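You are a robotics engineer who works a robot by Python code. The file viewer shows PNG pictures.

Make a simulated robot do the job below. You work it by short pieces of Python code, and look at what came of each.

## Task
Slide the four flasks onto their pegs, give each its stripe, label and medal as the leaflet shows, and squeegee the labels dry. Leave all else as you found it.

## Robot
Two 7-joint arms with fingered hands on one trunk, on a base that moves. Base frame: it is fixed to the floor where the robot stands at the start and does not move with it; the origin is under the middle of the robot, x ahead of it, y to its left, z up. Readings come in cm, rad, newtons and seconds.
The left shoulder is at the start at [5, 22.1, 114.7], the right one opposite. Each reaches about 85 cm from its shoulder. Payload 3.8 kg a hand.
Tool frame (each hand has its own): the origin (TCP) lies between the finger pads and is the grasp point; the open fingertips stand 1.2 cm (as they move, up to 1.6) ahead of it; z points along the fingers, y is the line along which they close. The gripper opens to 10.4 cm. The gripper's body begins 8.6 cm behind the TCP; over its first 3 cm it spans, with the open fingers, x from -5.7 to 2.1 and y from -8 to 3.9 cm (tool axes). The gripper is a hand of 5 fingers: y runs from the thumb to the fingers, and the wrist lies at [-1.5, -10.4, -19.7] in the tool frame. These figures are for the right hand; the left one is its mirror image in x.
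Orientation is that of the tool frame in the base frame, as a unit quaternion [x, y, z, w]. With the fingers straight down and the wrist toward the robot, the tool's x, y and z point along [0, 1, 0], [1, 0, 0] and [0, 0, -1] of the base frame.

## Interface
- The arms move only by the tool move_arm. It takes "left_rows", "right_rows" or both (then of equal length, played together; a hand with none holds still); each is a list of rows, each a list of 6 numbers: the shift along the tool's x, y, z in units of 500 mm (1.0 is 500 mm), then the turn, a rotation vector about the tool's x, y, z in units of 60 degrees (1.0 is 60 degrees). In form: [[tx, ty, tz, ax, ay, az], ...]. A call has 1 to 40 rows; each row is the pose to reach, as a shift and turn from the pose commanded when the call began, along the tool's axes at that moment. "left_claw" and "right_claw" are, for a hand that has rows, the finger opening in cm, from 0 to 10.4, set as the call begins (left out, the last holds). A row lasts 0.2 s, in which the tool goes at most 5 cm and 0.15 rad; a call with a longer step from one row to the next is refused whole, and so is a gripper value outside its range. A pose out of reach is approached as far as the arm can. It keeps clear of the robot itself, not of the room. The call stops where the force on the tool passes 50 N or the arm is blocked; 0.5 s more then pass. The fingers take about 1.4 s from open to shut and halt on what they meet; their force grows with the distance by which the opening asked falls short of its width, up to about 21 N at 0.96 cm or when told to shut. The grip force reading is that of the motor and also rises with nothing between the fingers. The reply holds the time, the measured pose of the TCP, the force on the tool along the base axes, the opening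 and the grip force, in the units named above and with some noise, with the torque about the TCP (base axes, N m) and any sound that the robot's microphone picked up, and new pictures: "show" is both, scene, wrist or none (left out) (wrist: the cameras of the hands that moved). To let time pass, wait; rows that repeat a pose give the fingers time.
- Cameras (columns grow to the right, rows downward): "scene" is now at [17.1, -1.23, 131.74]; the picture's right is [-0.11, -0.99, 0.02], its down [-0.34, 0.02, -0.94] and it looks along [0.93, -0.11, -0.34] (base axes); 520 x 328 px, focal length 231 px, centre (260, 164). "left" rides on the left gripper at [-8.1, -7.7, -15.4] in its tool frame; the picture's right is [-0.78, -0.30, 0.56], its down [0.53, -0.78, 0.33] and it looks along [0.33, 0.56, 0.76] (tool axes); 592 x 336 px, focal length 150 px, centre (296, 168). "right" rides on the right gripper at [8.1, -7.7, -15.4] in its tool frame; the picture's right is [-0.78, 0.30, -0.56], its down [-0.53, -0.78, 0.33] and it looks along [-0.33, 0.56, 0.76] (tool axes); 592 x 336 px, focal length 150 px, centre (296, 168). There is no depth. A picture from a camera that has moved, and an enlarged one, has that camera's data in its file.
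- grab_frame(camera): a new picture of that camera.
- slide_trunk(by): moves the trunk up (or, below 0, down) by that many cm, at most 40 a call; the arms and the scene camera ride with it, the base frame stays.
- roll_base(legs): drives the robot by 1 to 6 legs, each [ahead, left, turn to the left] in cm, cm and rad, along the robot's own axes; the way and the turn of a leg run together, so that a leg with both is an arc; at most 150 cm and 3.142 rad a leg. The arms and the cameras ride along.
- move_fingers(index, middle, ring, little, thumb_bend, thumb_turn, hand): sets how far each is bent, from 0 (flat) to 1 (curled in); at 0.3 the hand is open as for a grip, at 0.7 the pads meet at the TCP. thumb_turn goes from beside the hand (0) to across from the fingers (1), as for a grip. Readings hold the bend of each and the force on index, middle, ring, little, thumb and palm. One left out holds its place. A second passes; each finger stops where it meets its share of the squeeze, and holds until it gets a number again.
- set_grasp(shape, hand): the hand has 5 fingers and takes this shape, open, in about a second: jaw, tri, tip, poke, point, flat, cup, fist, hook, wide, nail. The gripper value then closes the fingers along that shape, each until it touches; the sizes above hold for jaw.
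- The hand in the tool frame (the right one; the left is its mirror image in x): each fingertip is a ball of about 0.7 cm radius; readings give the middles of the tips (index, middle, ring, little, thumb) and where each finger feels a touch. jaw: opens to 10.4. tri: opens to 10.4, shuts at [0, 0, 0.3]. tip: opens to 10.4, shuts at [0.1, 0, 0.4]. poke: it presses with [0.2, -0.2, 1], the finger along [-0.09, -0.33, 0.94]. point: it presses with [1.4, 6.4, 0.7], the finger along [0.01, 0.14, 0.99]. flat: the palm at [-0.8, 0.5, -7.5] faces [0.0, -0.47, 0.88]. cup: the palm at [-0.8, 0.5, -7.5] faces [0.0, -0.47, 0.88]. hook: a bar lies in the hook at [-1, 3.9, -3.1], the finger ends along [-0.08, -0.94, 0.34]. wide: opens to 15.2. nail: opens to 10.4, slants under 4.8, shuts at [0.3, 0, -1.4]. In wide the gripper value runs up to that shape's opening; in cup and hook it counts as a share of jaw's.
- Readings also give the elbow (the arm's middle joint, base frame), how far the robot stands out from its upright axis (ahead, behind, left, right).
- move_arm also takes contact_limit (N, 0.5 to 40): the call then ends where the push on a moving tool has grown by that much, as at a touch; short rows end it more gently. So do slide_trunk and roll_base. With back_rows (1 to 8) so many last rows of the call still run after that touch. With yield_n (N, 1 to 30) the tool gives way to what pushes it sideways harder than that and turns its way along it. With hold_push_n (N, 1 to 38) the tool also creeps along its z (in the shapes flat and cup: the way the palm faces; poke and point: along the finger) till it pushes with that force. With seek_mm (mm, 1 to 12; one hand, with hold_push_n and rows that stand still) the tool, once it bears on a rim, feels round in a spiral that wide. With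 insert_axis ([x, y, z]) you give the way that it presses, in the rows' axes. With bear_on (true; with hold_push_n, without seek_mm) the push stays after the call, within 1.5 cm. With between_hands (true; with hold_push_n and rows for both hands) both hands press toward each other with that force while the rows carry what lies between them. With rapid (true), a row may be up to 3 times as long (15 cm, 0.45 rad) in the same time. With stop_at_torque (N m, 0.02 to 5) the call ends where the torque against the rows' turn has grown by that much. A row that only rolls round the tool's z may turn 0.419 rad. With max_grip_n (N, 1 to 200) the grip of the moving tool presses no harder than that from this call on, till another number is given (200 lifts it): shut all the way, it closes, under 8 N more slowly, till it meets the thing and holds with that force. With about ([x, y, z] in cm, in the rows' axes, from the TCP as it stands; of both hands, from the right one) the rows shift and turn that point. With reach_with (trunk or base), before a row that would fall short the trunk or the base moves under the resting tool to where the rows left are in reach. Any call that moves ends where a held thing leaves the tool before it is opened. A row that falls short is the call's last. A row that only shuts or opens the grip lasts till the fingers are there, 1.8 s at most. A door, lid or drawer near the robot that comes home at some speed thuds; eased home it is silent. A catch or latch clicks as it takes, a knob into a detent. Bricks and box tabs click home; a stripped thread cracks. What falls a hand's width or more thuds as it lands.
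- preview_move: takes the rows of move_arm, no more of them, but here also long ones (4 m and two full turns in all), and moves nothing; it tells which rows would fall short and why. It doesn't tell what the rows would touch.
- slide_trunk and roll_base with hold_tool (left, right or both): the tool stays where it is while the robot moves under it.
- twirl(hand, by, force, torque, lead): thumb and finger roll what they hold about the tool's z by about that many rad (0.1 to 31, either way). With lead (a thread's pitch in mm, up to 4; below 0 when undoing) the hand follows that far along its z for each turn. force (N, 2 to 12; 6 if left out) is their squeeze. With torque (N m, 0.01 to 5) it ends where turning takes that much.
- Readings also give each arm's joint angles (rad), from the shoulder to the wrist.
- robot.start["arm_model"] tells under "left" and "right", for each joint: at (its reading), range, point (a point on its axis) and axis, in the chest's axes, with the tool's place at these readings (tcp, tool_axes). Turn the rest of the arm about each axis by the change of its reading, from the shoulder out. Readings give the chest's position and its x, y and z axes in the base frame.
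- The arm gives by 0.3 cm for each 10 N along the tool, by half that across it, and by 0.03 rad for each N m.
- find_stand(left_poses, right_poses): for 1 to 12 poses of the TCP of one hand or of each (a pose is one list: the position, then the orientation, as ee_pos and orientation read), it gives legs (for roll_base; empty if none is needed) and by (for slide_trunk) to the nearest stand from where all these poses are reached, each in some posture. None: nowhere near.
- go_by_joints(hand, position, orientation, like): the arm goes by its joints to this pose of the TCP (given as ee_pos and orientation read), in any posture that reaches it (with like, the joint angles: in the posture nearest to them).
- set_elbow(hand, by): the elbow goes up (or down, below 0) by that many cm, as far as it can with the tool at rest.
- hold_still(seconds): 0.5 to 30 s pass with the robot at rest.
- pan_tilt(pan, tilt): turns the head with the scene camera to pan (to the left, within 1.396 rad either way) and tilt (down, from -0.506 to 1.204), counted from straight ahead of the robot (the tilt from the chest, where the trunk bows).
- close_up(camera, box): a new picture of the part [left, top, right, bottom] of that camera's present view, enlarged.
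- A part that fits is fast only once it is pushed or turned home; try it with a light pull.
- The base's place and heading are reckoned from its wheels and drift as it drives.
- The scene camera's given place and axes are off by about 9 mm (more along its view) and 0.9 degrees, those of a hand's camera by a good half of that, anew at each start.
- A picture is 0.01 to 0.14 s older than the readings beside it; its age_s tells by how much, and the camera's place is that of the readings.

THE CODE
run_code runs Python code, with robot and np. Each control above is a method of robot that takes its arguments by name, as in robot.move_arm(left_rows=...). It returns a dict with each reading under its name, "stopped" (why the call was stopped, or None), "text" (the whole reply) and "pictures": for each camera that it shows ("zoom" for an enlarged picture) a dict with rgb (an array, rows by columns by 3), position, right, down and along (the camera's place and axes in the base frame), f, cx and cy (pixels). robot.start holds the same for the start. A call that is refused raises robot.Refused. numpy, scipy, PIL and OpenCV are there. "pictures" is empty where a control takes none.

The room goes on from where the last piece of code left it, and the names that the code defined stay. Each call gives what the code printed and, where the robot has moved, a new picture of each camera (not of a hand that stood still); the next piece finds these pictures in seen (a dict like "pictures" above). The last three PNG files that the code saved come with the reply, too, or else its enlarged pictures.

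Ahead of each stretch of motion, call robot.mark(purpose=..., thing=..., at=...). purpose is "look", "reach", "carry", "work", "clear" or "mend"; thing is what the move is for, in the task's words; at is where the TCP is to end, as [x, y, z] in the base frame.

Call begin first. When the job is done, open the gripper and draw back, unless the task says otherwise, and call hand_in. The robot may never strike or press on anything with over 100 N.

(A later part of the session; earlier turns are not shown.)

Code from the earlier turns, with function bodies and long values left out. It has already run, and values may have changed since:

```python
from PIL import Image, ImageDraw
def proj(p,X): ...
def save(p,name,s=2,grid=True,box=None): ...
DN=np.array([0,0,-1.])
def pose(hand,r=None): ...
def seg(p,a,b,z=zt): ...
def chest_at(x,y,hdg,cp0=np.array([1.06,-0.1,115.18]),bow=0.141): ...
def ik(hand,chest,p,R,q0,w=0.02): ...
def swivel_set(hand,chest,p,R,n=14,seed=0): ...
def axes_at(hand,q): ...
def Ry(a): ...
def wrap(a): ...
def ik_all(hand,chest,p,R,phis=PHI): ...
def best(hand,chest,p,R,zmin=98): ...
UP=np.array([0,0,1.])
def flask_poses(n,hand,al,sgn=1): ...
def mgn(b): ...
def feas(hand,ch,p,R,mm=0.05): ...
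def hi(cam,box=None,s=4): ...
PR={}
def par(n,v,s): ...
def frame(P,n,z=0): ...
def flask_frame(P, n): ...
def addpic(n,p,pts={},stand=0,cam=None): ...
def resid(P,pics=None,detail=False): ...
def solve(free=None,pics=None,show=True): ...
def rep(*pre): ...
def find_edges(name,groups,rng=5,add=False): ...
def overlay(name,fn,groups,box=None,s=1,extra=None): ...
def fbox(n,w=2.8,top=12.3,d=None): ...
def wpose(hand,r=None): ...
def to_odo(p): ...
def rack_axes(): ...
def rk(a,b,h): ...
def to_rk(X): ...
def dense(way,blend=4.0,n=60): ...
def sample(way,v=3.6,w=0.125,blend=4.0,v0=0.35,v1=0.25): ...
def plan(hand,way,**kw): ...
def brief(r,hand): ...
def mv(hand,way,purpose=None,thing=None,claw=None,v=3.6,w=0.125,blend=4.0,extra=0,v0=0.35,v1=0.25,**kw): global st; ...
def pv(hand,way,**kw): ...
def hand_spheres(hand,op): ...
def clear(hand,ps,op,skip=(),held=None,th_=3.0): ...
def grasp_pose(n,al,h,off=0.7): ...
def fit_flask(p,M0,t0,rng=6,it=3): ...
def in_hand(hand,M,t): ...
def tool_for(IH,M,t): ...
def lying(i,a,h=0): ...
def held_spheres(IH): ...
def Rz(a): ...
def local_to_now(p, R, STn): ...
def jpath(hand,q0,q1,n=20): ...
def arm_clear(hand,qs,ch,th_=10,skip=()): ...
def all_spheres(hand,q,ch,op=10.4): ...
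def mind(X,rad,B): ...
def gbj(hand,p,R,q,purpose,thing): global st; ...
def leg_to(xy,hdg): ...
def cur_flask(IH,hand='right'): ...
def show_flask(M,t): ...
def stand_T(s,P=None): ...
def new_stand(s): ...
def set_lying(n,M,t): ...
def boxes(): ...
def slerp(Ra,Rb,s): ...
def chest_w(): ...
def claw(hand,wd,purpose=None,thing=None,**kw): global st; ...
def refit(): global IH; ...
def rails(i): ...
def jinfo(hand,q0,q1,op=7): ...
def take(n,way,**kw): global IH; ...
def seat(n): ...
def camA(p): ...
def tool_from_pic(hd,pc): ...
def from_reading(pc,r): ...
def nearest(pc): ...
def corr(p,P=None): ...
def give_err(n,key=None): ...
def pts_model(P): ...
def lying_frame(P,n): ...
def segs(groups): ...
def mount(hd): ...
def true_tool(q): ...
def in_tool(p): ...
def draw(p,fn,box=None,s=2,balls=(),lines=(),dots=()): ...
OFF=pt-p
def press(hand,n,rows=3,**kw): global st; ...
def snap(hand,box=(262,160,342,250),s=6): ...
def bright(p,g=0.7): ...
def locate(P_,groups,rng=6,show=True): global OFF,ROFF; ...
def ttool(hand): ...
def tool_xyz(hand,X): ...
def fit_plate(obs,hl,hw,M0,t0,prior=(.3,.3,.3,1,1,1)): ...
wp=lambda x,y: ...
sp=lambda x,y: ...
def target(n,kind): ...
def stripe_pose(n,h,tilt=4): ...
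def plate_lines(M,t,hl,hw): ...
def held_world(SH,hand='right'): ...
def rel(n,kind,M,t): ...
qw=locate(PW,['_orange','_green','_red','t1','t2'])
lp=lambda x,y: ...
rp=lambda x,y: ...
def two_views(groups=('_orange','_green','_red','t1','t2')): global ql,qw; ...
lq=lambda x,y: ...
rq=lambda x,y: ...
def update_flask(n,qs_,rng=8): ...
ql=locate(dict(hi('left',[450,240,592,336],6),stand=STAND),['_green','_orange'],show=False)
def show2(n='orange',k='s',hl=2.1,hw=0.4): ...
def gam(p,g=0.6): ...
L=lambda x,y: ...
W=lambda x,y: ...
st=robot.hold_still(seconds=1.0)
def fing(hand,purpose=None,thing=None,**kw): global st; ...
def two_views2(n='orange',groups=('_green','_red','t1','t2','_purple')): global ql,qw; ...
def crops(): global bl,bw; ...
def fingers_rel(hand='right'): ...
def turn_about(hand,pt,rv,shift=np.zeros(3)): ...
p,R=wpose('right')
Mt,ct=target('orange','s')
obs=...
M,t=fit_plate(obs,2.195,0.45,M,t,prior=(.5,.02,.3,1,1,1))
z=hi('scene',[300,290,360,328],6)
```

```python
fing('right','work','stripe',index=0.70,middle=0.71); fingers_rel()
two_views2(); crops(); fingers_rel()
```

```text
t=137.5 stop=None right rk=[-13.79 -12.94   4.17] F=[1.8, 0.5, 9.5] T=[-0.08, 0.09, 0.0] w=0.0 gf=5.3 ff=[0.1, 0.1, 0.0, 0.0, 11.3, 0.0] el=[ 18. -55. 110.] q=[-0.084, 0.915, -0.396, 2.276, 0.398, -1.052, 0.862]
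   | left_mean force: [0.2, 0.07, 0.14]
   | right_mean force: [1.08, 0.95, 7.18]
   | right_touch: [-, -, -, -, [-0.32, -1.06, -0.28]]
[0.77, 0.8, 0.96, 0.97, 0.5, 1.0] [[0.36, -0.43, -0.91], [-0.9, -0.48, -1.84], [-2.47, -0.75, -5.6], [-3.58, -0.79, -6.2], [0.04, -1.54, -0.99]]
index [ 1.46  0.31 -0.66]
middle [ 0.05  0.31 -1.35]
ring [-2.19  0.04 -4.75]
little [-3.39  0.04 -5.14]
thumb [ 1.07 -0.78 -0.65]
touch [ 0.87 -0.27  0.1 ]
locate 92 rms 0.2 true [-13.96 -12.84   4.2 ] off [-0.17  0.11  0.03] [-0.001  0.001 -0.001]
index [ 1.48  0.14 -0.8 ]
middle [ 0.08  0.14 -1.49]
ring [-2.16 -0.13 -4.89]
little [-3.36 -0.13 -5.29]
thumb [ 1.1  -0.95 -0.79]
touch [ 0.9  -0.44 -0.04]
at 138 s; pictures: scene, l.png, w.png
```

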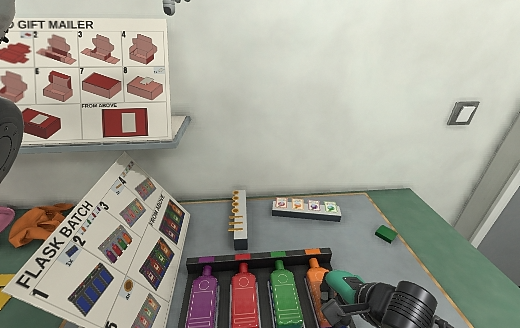

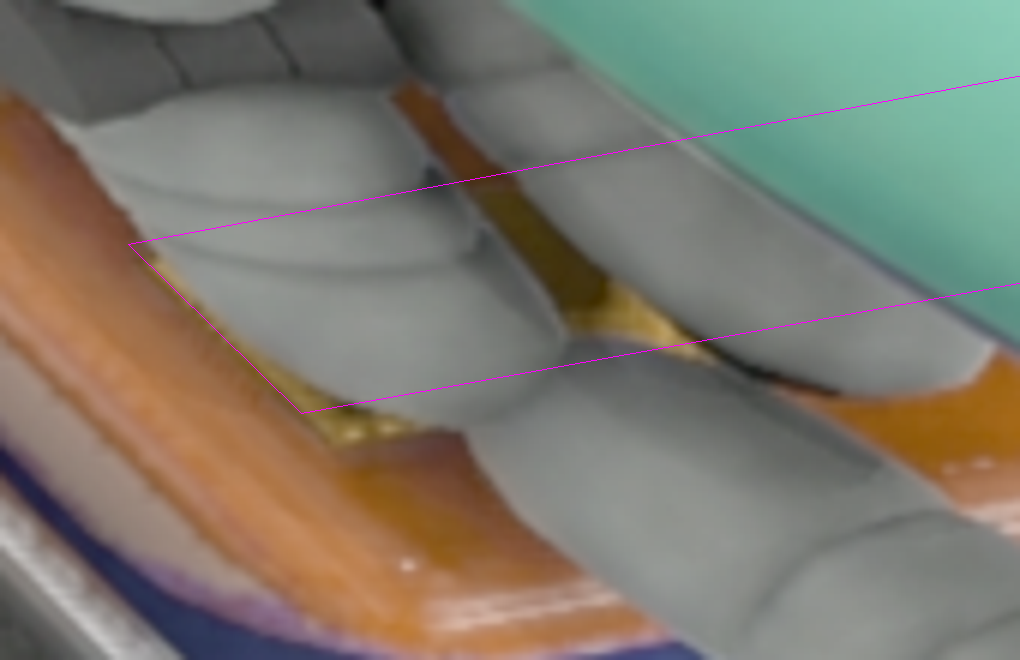

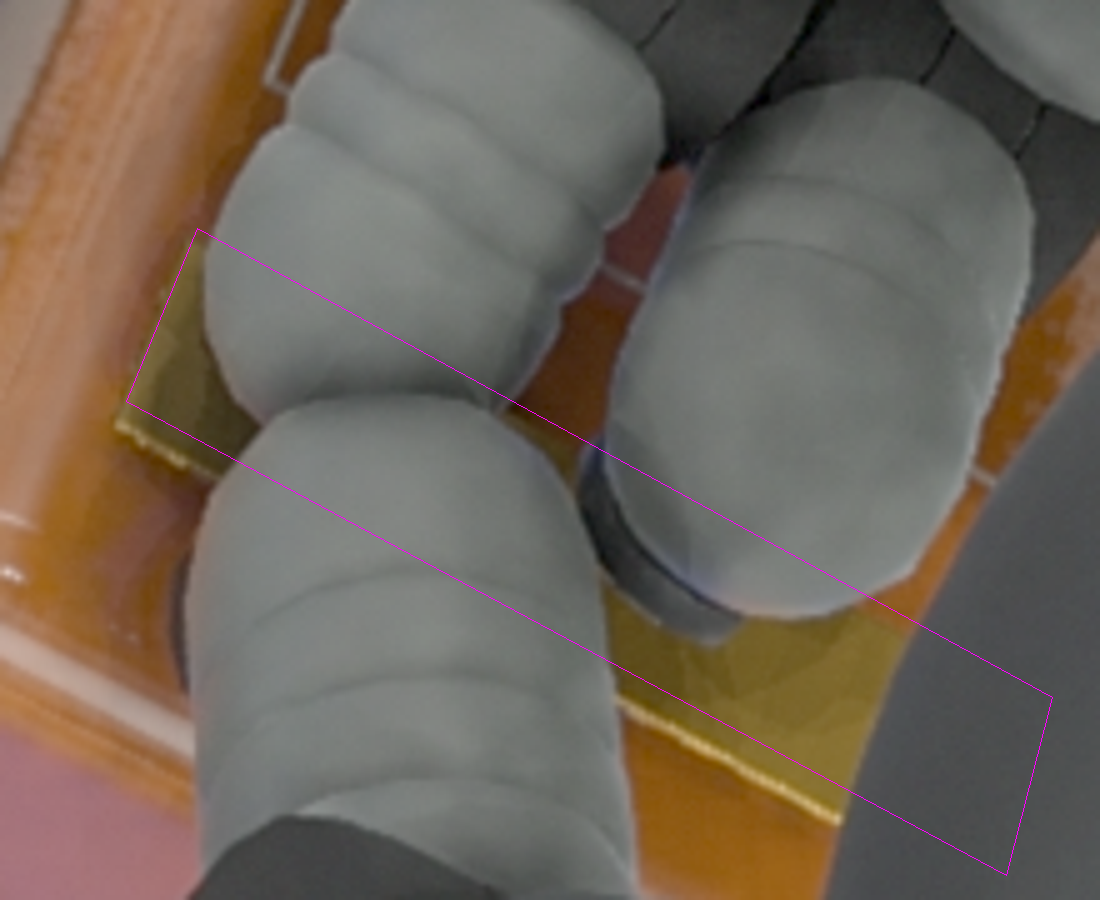

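```python
update_flask('orange',[ql,qw]); Mt,ct=target('orange','s')
obs=[(ql,'FL',L(335,443)),(ql,'L',L(150,265)),(ql,'F',L(700,358)),
     (qw,'BL',W(188,238)),(qw,'FL',W(117,424)),(qw,'F',W(620,699)),(qw,'F',W(838,819)),(qw,'B',W(905,632))]
M,t=fit_plate(obs,2.195,0.45,M,t,prior=(.5,.02,.3,1,1,1)); rel('orange','s',M,t)
for c in plate_lines(M,t,2.195,0.45)[:4]: print(((c-ct)@Mt).round(2))
crops()
```

```text
orange 36 rms 0.32 [-10.001 -14.155  -0.001] -> [-10.119 -14.193   0.001]
plate rms 0.525 sd [1.2 0.6 0.4] [0.01 0.01 0.02]
vs target (left,far,down): [-0.04  0.08  0.12] rot deg [ 4.4  2.8 -1. ]
[2.16 0.5  0.04]
[ 2.14 -0.4  -0.02]
[-2.24 -0.33  0.19]
[-2.22  0.57  0.26]
at 138 s; pictures: l.png, w.png
```

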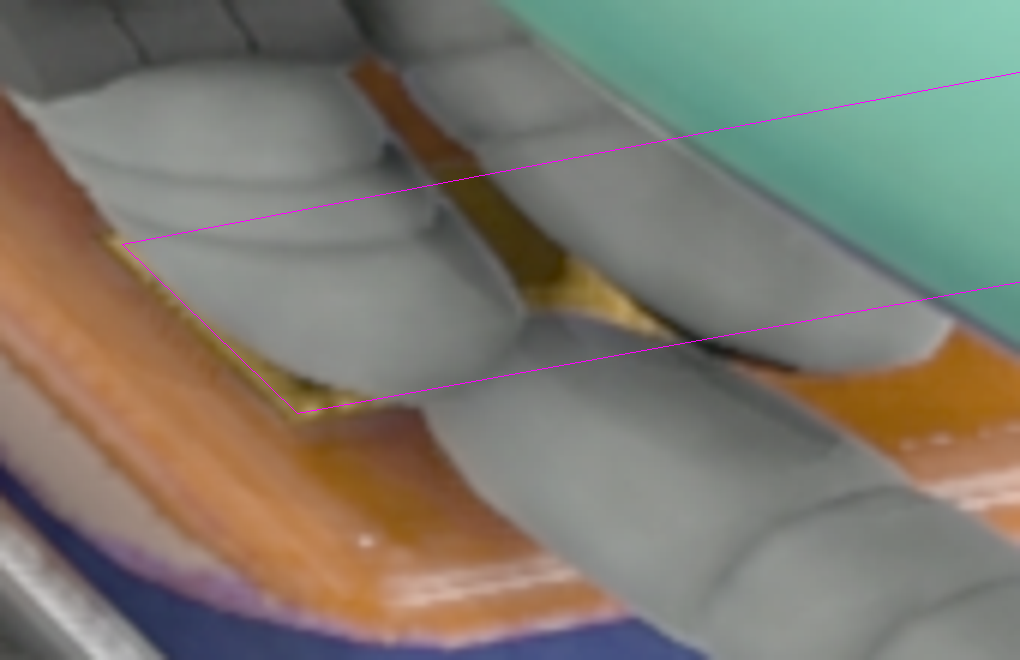

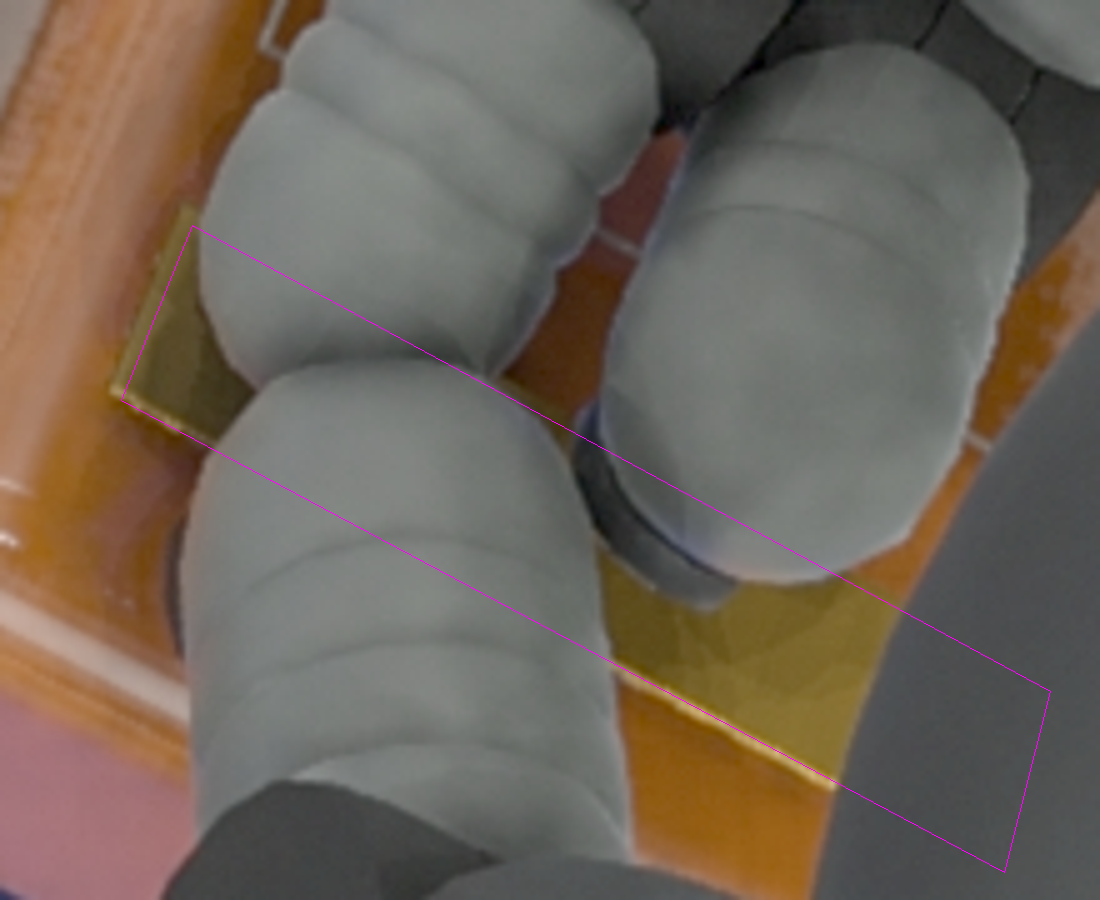

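```python
p,R=wpose('right')
mv('right',[(p+UP*1.8,R)],'clear','stripe',v=0.8)
two_views2(); update_flask('orange',[ql,qw]); Mt,ct=target('orange','s'); show2(); fingers_rel()
```

```text
t=139.1 stop=None right rk=[-13.96 -12.95   5.67] F=[0.6, 0.0, 0.1] T=[0.04, 0.03, 0.01] w=0.81 gf=0.0 ff=[0.0, 0.0, 0.0, 0.0, 0.1, 0.0] el=[ 19. -56. 111.] q=[-0.072, 0.925, -0.379, 2.307, 0.426, -1.091, 0.866]
   | right joints allow a turn about the tool's z of: [1.396, -3.84]
   rows 5 err [-0.17 -0.   -0.3 ] [-0.001  0.003 -0.001]
locate 99 rms 0.21 true [-14.01 -12.8    5.59] off [-0.05  0.15 -0.08] [-0.001  0.    -0.   ]
orange 18 rms 0.48 [-10.119 -14.193   0.001] -> [-10.014 -14.276   0.004]
index [ 1.78 -0.16 -2.1 ]
middle [ 0.2   0.21 -2.39]
ring [-1.97 -0.17 -6.28]
little [-3.17 -0.18 -6.67]
thumb [ 0.58 -1.92 -1.35]
at 139 s; pictures: scene, right, w.png, l.png
```

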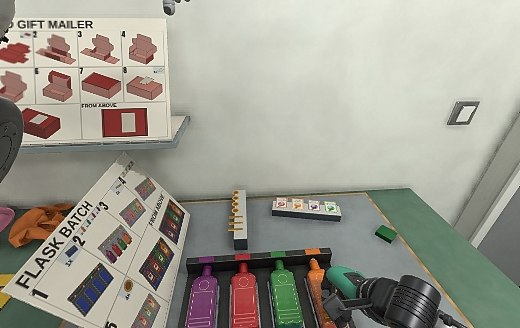

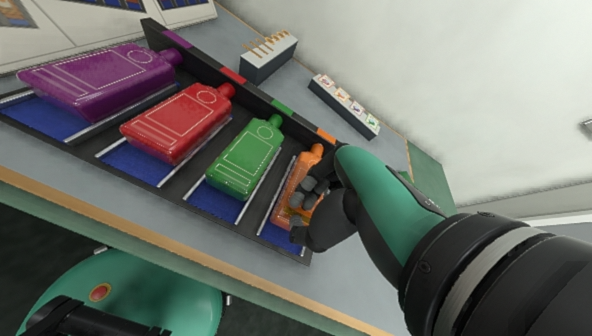

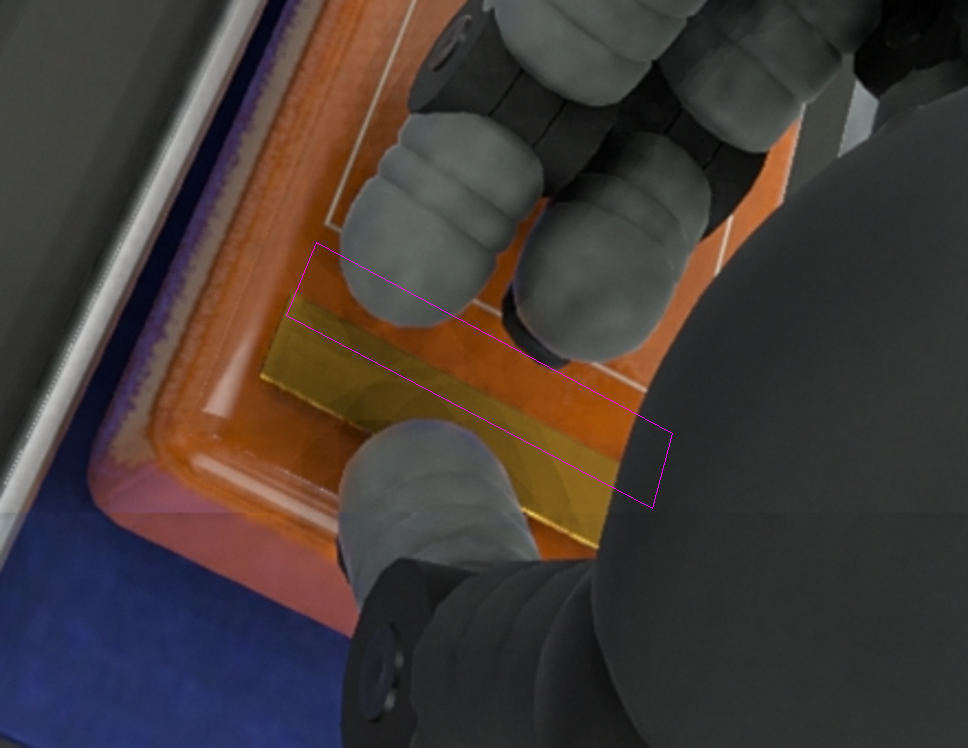

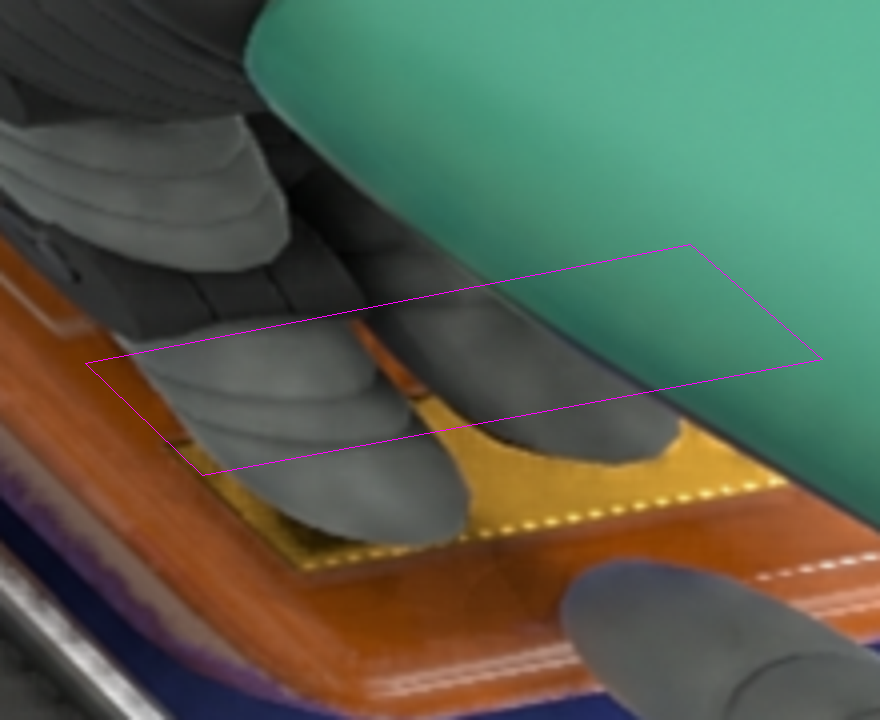

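```python
PR['ly.orange.a']=-10.75; PR['ly.orange.b']=-14.2; PR['ly.orange.y']=0.0
update_flask('orange',[ql,qw],rng=10); Mt,ct=target('orange','s')
D=pts_model(PR)
def outl(n):
    L_=[]
    for k,hl,hw in (('s',2.1,0.395),('l',2.1,2.83)):
        M_,c_=target(n,k); L_.append(plate_lines(M_,c_,hl,hw))
    M_,c_=target(n,'m'); L_.append([c_+1.14*(M_[:,0]*np.cos(a)+M_[:,1]*np.sin(a)) for a in np.linspace(0,2*np.pi,40)])
    return L_
c=proj(qw,ct); draw(qw,'w.png',[int(c[0]-220),int(c[1]-400),int(c[0]+280),int(c[1]+120)],2,lines=outl('orange'))
c=proj(ql,ct); draw(ql,'l.png',[int(c[0]-260),int(c[1]-260),int(c[0]+110),int(c[1]+90)],3,lines=outl('orange'))
print({n:[round(PR[f'ly.{n}.{k}'],3) for k in 'aby'] for n in ('purple','red','green','orange')})
```

```text
orange 41 rms 0.34 [-10.75 -14.2    0.  ] -> [-10.626 -14.266   0.014]
{'purple': [-9.902, 14.14, -0.0], 'red': [-9.907, 4.72, -0.001], 'green': [-9.92, -4.773, -0.005], 'orange': [-10.626, -14.266, 0.014]}
at 139 s; pictures: w.png, l.png
```

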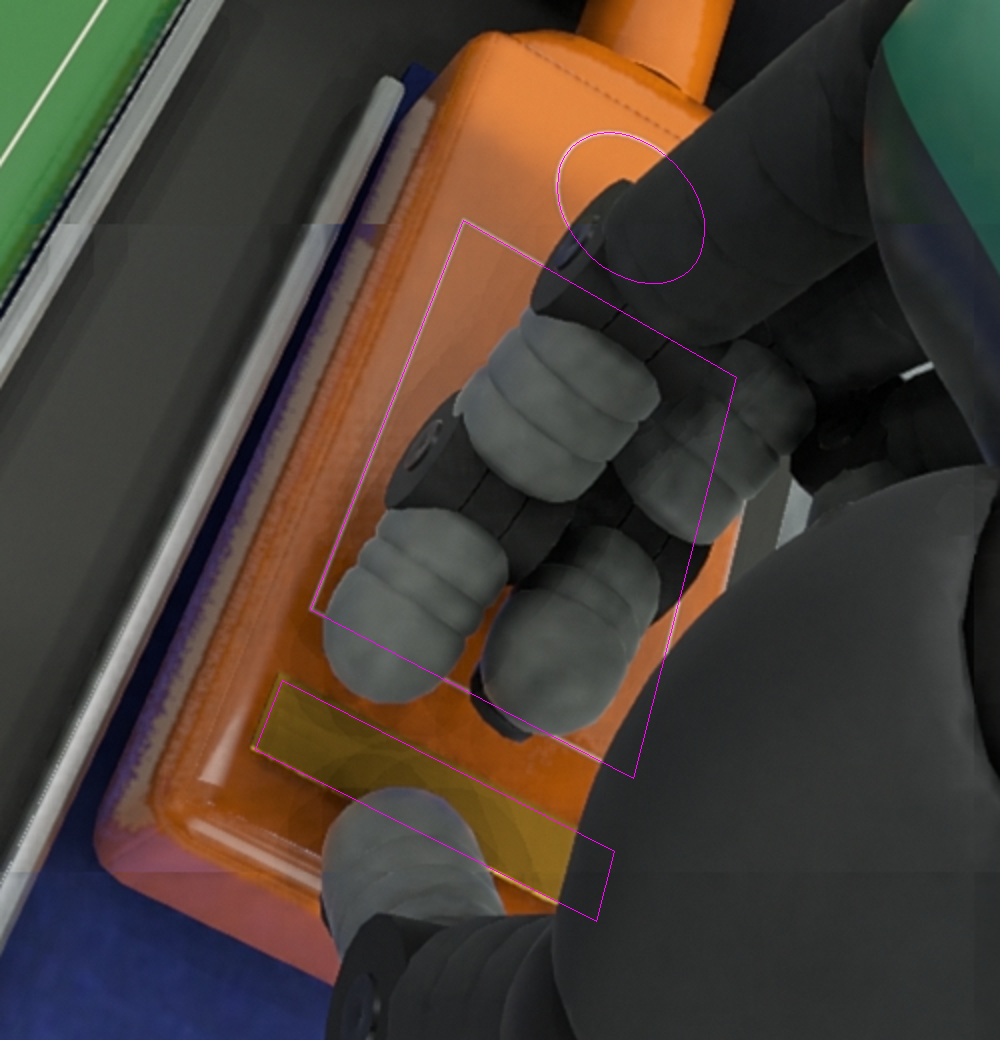

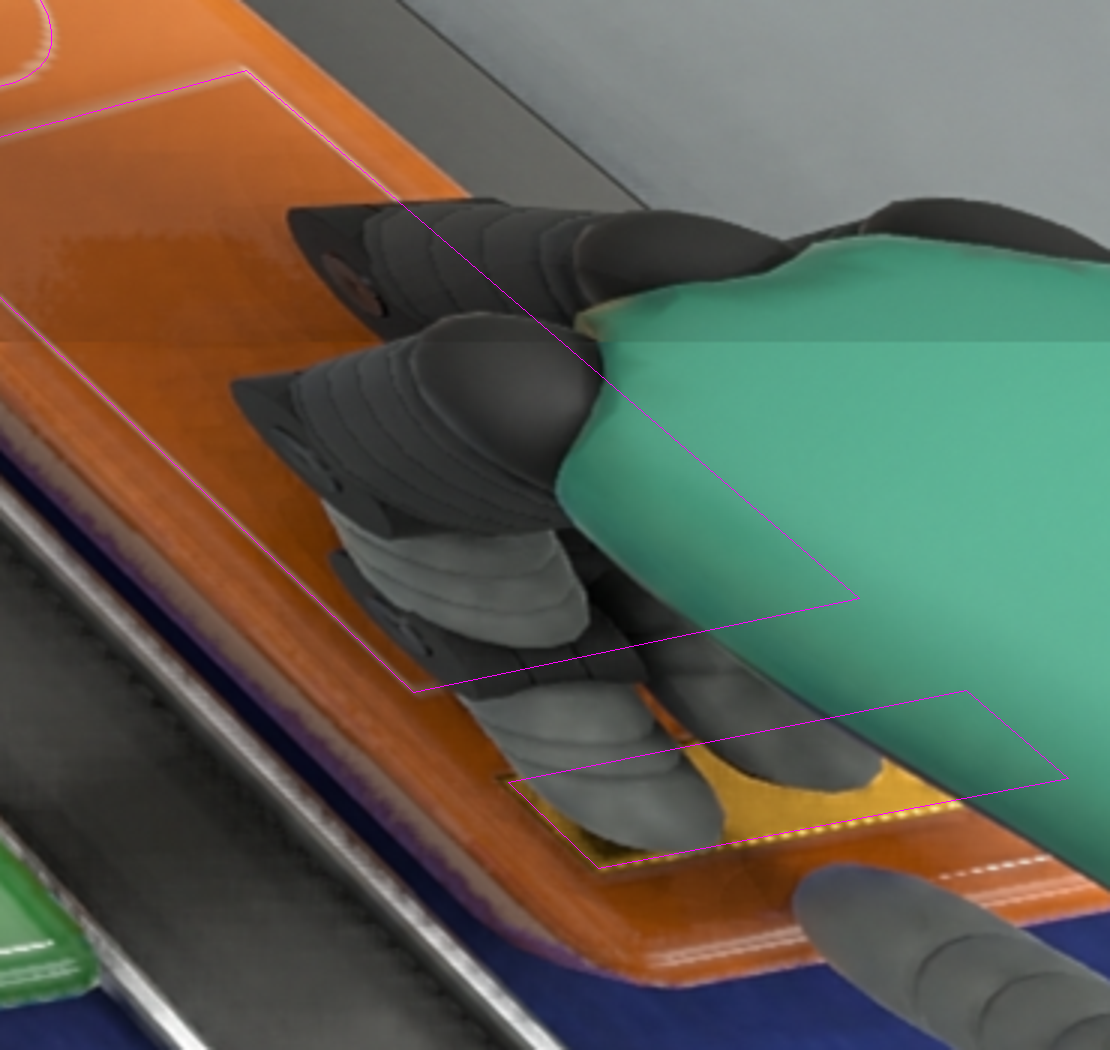

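```python
def pose_for_tip(hand,tip,X,R):
    """commanded pose so that tool point tip is at true point X with commanded orientation R"""
    return X-(ROFF@R)@np.array(tip)-OFF,R
p,R=wpose('right'); IT=[0.3,1.73,-1.39]
P1=pose_for_tip('right',IT,ct+UP*(0.78+0.9),R); P2=pose_for_tip('right',IT,ct+UP*(0.78+0.3),R)
print(to_rk(P1[0]),to_rk(p))
mv('right',[P1,P2],'reach','stripe',claw=2.0,v=0.8,blend=0.5,max_grip_n=200,extra=1); print(st['right_shape'],st['right_fingertips']); fingers_rel()
two_views2(); fingers_rel(); show2()
```

```text
[-16.828 -14.6     4.65 ] [-13.959 -12.945   5.674]
t=140.8 stop=None right rk=[-16.87 -14.74   4.02] F=[-0.7, -0.1, -0.3] T=[0.01, -0.01, 0.0] w=1.94 gf=0.1 ff=[0.0, 0.1, 0.0, 0.0, 0.0, 0.0] el=[ 17. -58. 113.] q=[-0.264, 1.037, -0.291, 2.358, 0.389, -0.97, 0.934]
   | right joints allow a turn about the tool's z of: [1.222, -0.698]
   rows 8 err [-0.04 -0.14 -0.03] [ 0. -0.  0.]
nail [[0.23, 1.69, -1.31], [-0.8, -0.36, -4.71], [-2.47, -0.75, -5.6], [-3.65, -0.76, -6.19], [0.22, -1.74, -1.48]]
index [-0.2  -0.08 -0.96]
middle [-1.88 -2.17 -4.07]
ring [-3.69 -2.52 -4.63]
little [-4.96 -2.5  -5.  ]
thumb [-0.34 -3.51 -1.04]
locate 87 rms 0.16 true [-16.95 -14.61   3.97] off [-0.08  0.13 -0.05] [-0.001  0.    -0.   ]
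index [-0.21 -0.11 -0.99]
middle [-1.89 -2.19 -4.1 ]
ring [-3.71 -2.55 -4.66]
little [-4.97 -2.53 -5.03]
thumb [-0.35 -3.54 -1.07]
at 141 s; pictures: scene, right, w.png, l.png
```

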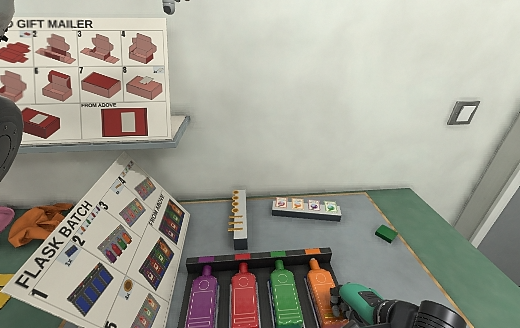

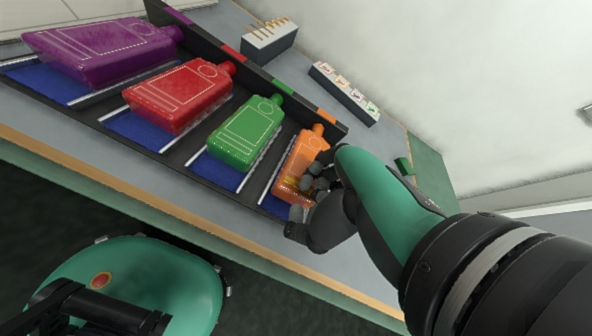

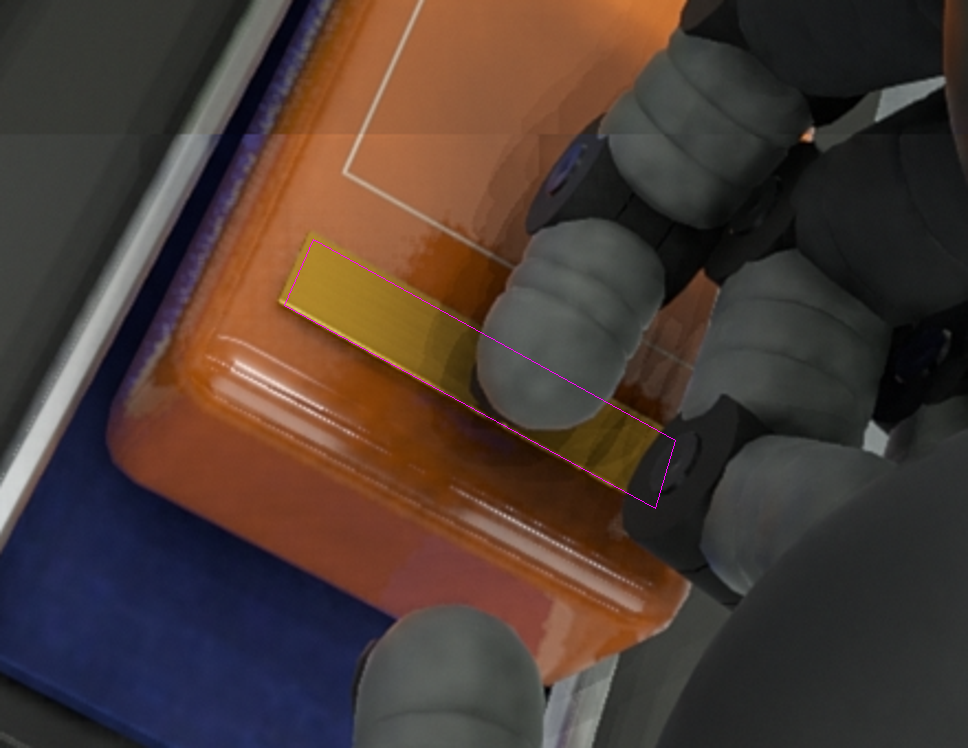

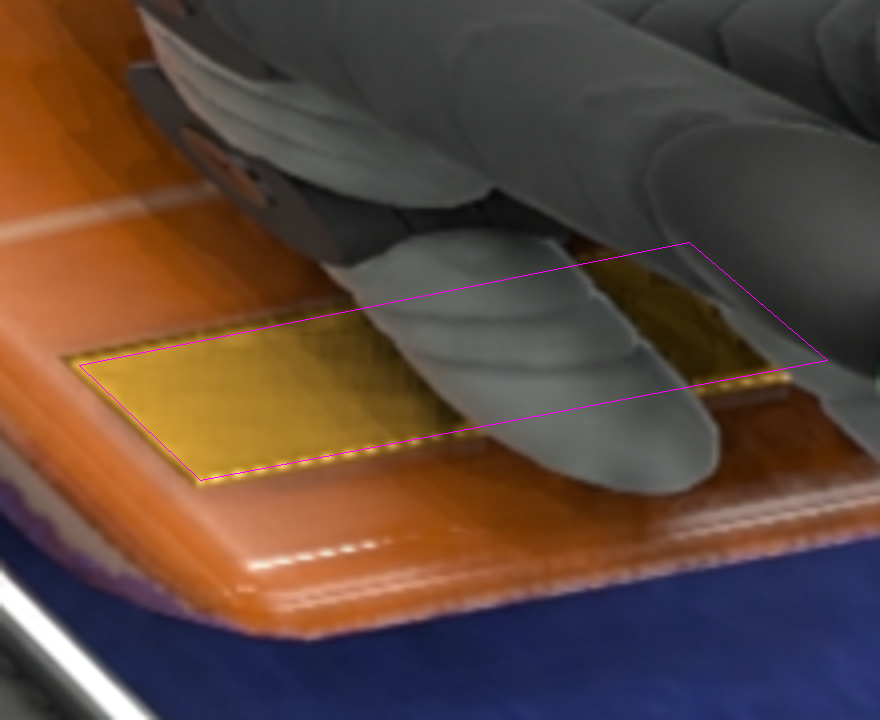

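```python
p,R=wpose('right'); IT=[0.25,1.7,-1.33]
P2=pose_for_tip('right',IT,ct+Mt[:,1]*0.15+UP*0.80,R)
mv('right',[P2],'work','stripe',v=0.4)
press('right',6,rows=3); fingers_rel()
two_views2(); update_flask('orange',[ql,qw]); Mt,ct=target('orange','s'); fingers_rel(); show2()
```

```text
t=141.6 stop=None right rk=[-16.68 -14.56   3.81] F=[0.8, -0.1, -0.4] T=[-0.01, -0.01, -0.01] w=1.96 gf=0.0 ff=[0.0, 0.0, 0.1, 0.1, 0.0, 0.0] el=[ 16. -57. 113.] q=[-0.243, 1.018, -0.311, 2.346, 0.382, -0.979, 0.925]
   | right joints allow a turn about the tool's z of: [1.222, -0.698]
   rows 3 err [-0.05 -0.01  0.01] [ 0. -0.  0.]
t=142.7 stop=None right rk=[-16.57 -14.38   3.35] F=[-0.1, 0.0, 4.7] T=[0.03, -0.06, 0.02] w=2.04 gf=0.0 ff=[4.8, 0.0, 0.1, 0.1, 0.0, 0.0] el=[ 16. -57. 113.] q=[-0.244, 1.009, -0.318, 2.339, 0.368, -0.969, 0.925]
   | left_mean force: [-0.05, -0.09, 0.06]
   | right_mean force: [0.58, -0.25, 2.92]
   | right_touch: [[0.13, 1.63, -0.73], -, -, -, -]
   | right joints allow a turn about the tool's z of: [1.396, -0.698]
[0.28, 1.53, -1.54] [0.18, -1.78, -1.5]
index [ 0.15  0.02 -0.56]
middle [-1.53 -1.92 -3.43]
ring [-3.34 -2.27 -3.99]
little [-4.56 -2.26 -4.3 ]
thumb [-0.04 -3.28 -0.4 ]
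touch [0.15 0.15 0.26]
locate 87 rms 0.17 true [-16.63 -14.27   3.45] off [-0.06  0.11  0.1 ] [-0.     0.001  0.   ]
orange 52 rms 0.34 [-10.626 -14.266   0.014] -> [-10.652 -14.217   0.011]
index [ 0.06  0.06 -0.71]
middle [-1.64 -1.87 -3.58]
ring [-3.45 -2.22 -4.14]
little [-4.67 -2.2  -4.45]
thumb [-0.14 -3.24 -0.55]
touch [0.06 0.19 0.11]
at 143 s; pictures: scene, right, w.png, l.png
```

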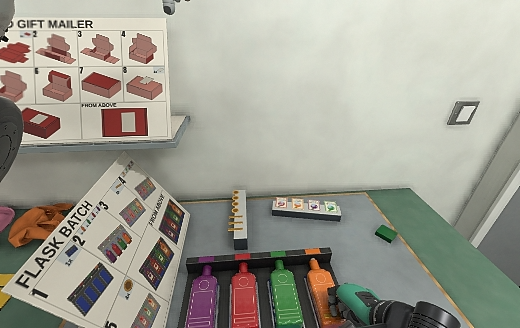

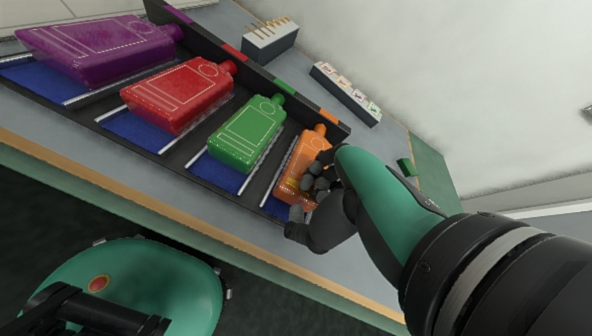

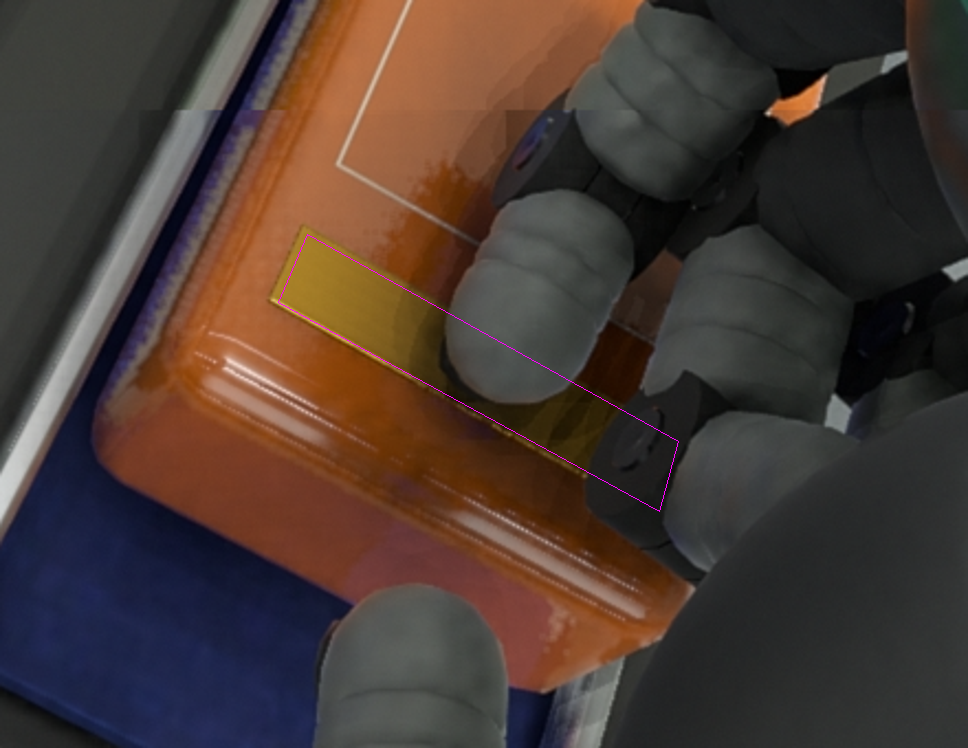

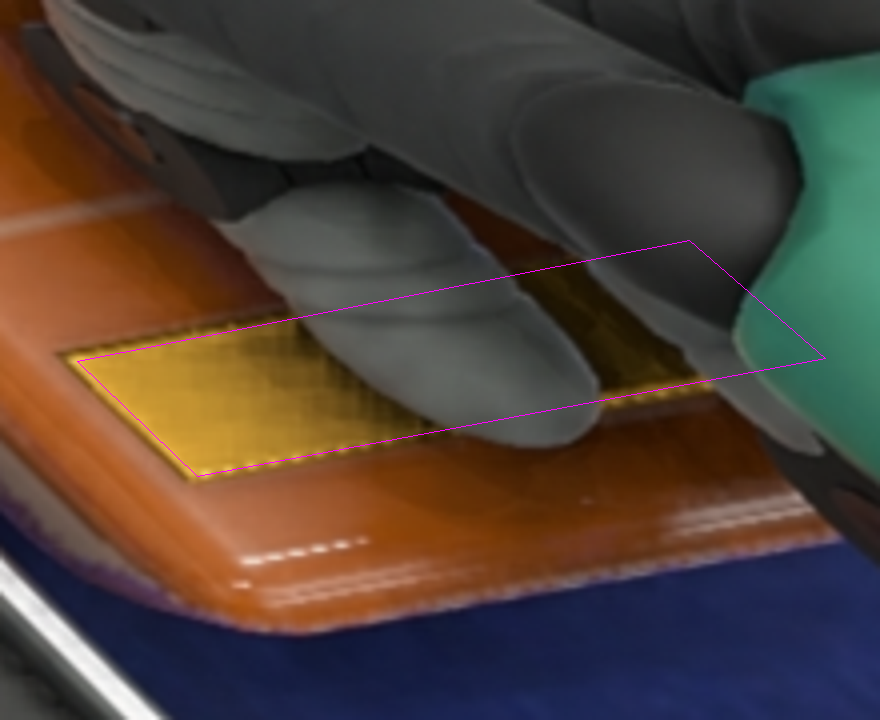

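```python
p,R=wpose('right')
mv('right',[(p+Mt[:,1]*0.45,R)],'mend','orange flask',v=0.2,hold_push_n=6,extra=1)
two_views2(); PR['ly.orange.a']+=0.15; update_flask('orange',[ql,qw],rng=12); Mt,ct=target('orange','s'); fingers_rel(); show2()
```

```text
t=144.3 stop=None right rk=[-16.27 -14.32   3.57] F=[-0.5, -1.2, 6.9] T=[0.03, -0.14, -0.02] w=2.01 gf=0.1 ff=[7.3, 0.1, 0.0, 0.0, 0.0, 0.0] el=[ 16. -57. 112.] q=[-0.223, 1.002, -0.326, 2.328, 0.377, -0.976, 0.915]
   | right_touch: [[-0.1, 1.42, -0.78], -, -, -, -]
   | right joints allow a turn about the tool's z of: [1.396, -4.014]
   rows 6 err [-0.15  0.06  0.22] [-0.001 -0.002 -0.   ]
locate 77 rms 0.21 true [-16.23 -14.23   3.54] off [ 0.04  0.09 -0.03] [0.001 0.001 0.001]
orange 52 rms 0.34 [-10.502 -14.217   0.011] -> [-10.146 -14.193   0.01 ]
index [ 0.14  0.15 -0.64]
middle [-1.62 -1.98 -3.66]
ring [-3.44 -2.33 -4.23]
little [-4.65 -2.3  -4.54]
thumb [-0.13 -3.35 -0.64]
touch [-0.16 -0.12  0.01]
at 144 s; pictures: scene, right, w.png, l.png
```

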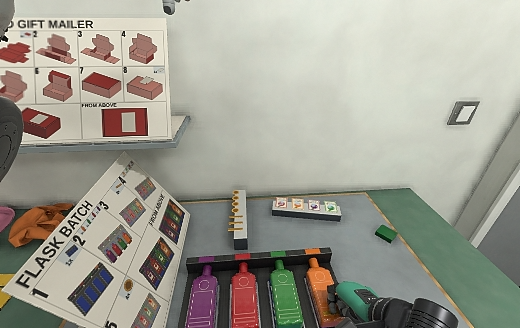

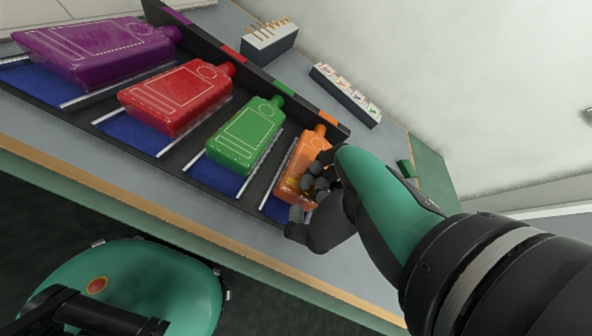

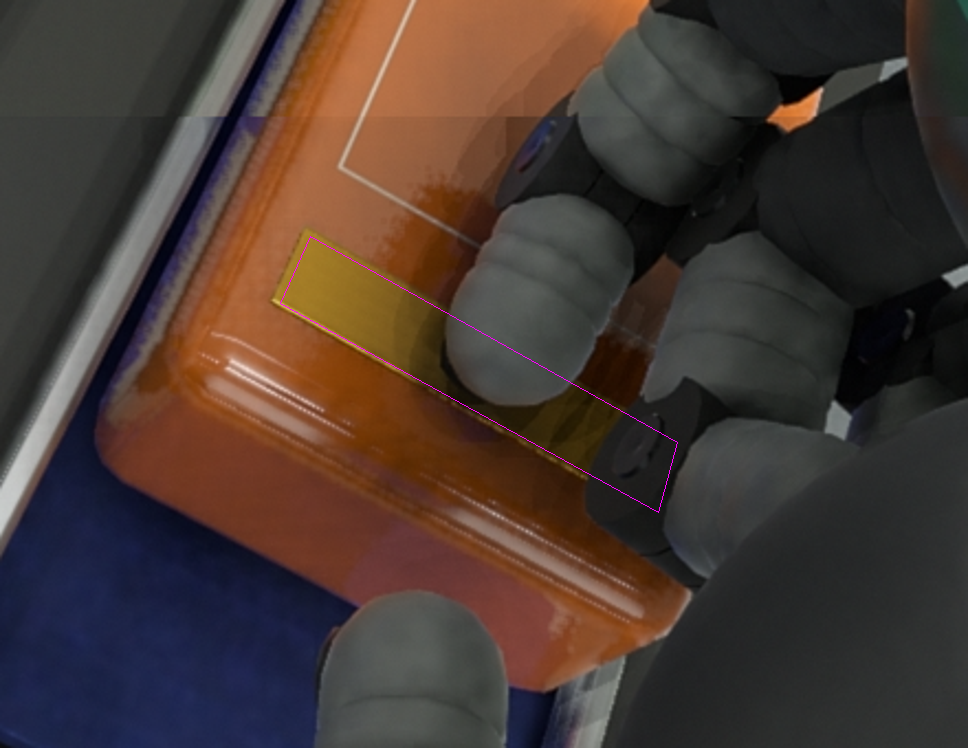

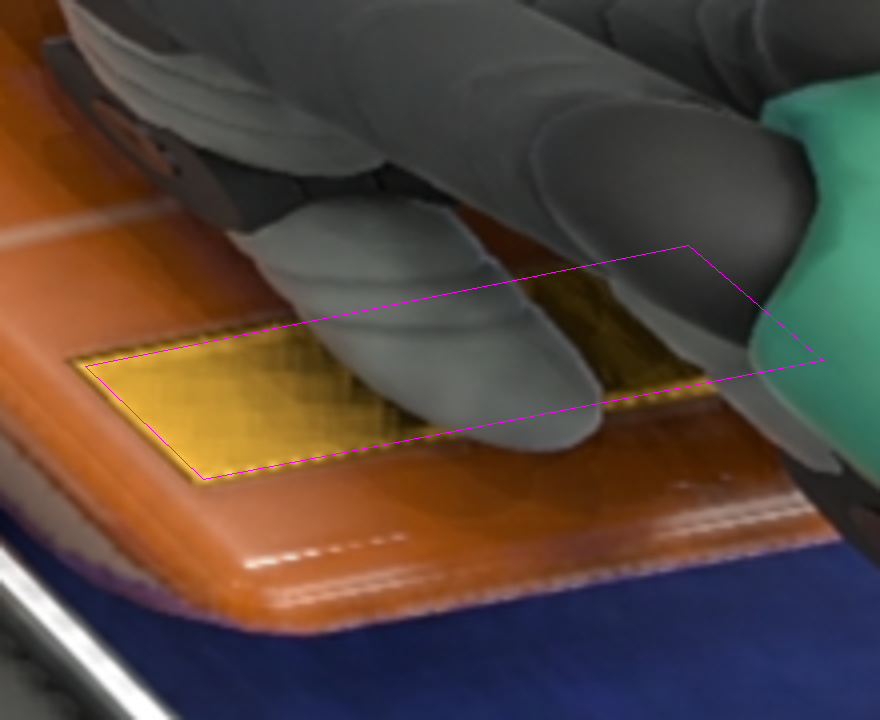

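```python
p,R=wpose('right')
mv('right',[(p+Mt[:,1]*0.5,R)],'mend','orange flask',v=0.2,hold_push_n=6,extra=2); print(st.get('right_mean force'))
two_views2(); PR['ly.orange.a']+=0.15; update_flask('orange',[ql,qw],rng=12); Mt,ct=target('orange','s'); fingers_rel(); show2()
```

```text
t=145.9 stop=None right rk=[-15.82 -14.26   3.65] F=[-2.1, -0.4, 6.0] T=[-0.01, -0.06, 0.03] w=2.03 gf=0.0 ff=[5.6, 0.1, 0.0, 0.0, 0.1, 0.0] el=[ 17. -57. 112.] q=[-0.202, 0.993, -0.333, 2.318, 0.387, -0.979, 0.904]
   | left_mean force: [0.06, 0.11, 0.09]
   | right_mean force: [-1.32, -0.56, 5.66]
   | right_touch: [[-0.12, 1.39, -0.72], -, -, -, -]
   | right joints allow a turn about the tool's z of: [1.396, -3.84]
   rows 7 err [-0.04  0.06  0.08] [0.001 0.004 0.002]
[-1.32, -0.56, 5.66]
locate 85 rms 0.18 true [-15.86 -14.18   3.57] off [-0.04  0.07 -0.08] [ 0.001 -0.001 -0.   ]
orange 52 rms 0.34 [ -9.996 -14.193   0.01 ] -> [ -9.936 -14.199   0.009]
index [ 0.09  0.42 -0.65]
middle [-1.58 -1.8  -3.7 ]
ring [-3.4  -2.15 -4.26]
little [-4.62 -2.12 -4.56]
thumb [-0.09 -3.18 -0.67]
touch [-0.13  0.02  0.05]
at 146 s; pictures: scene, right, w.png, l.png
```

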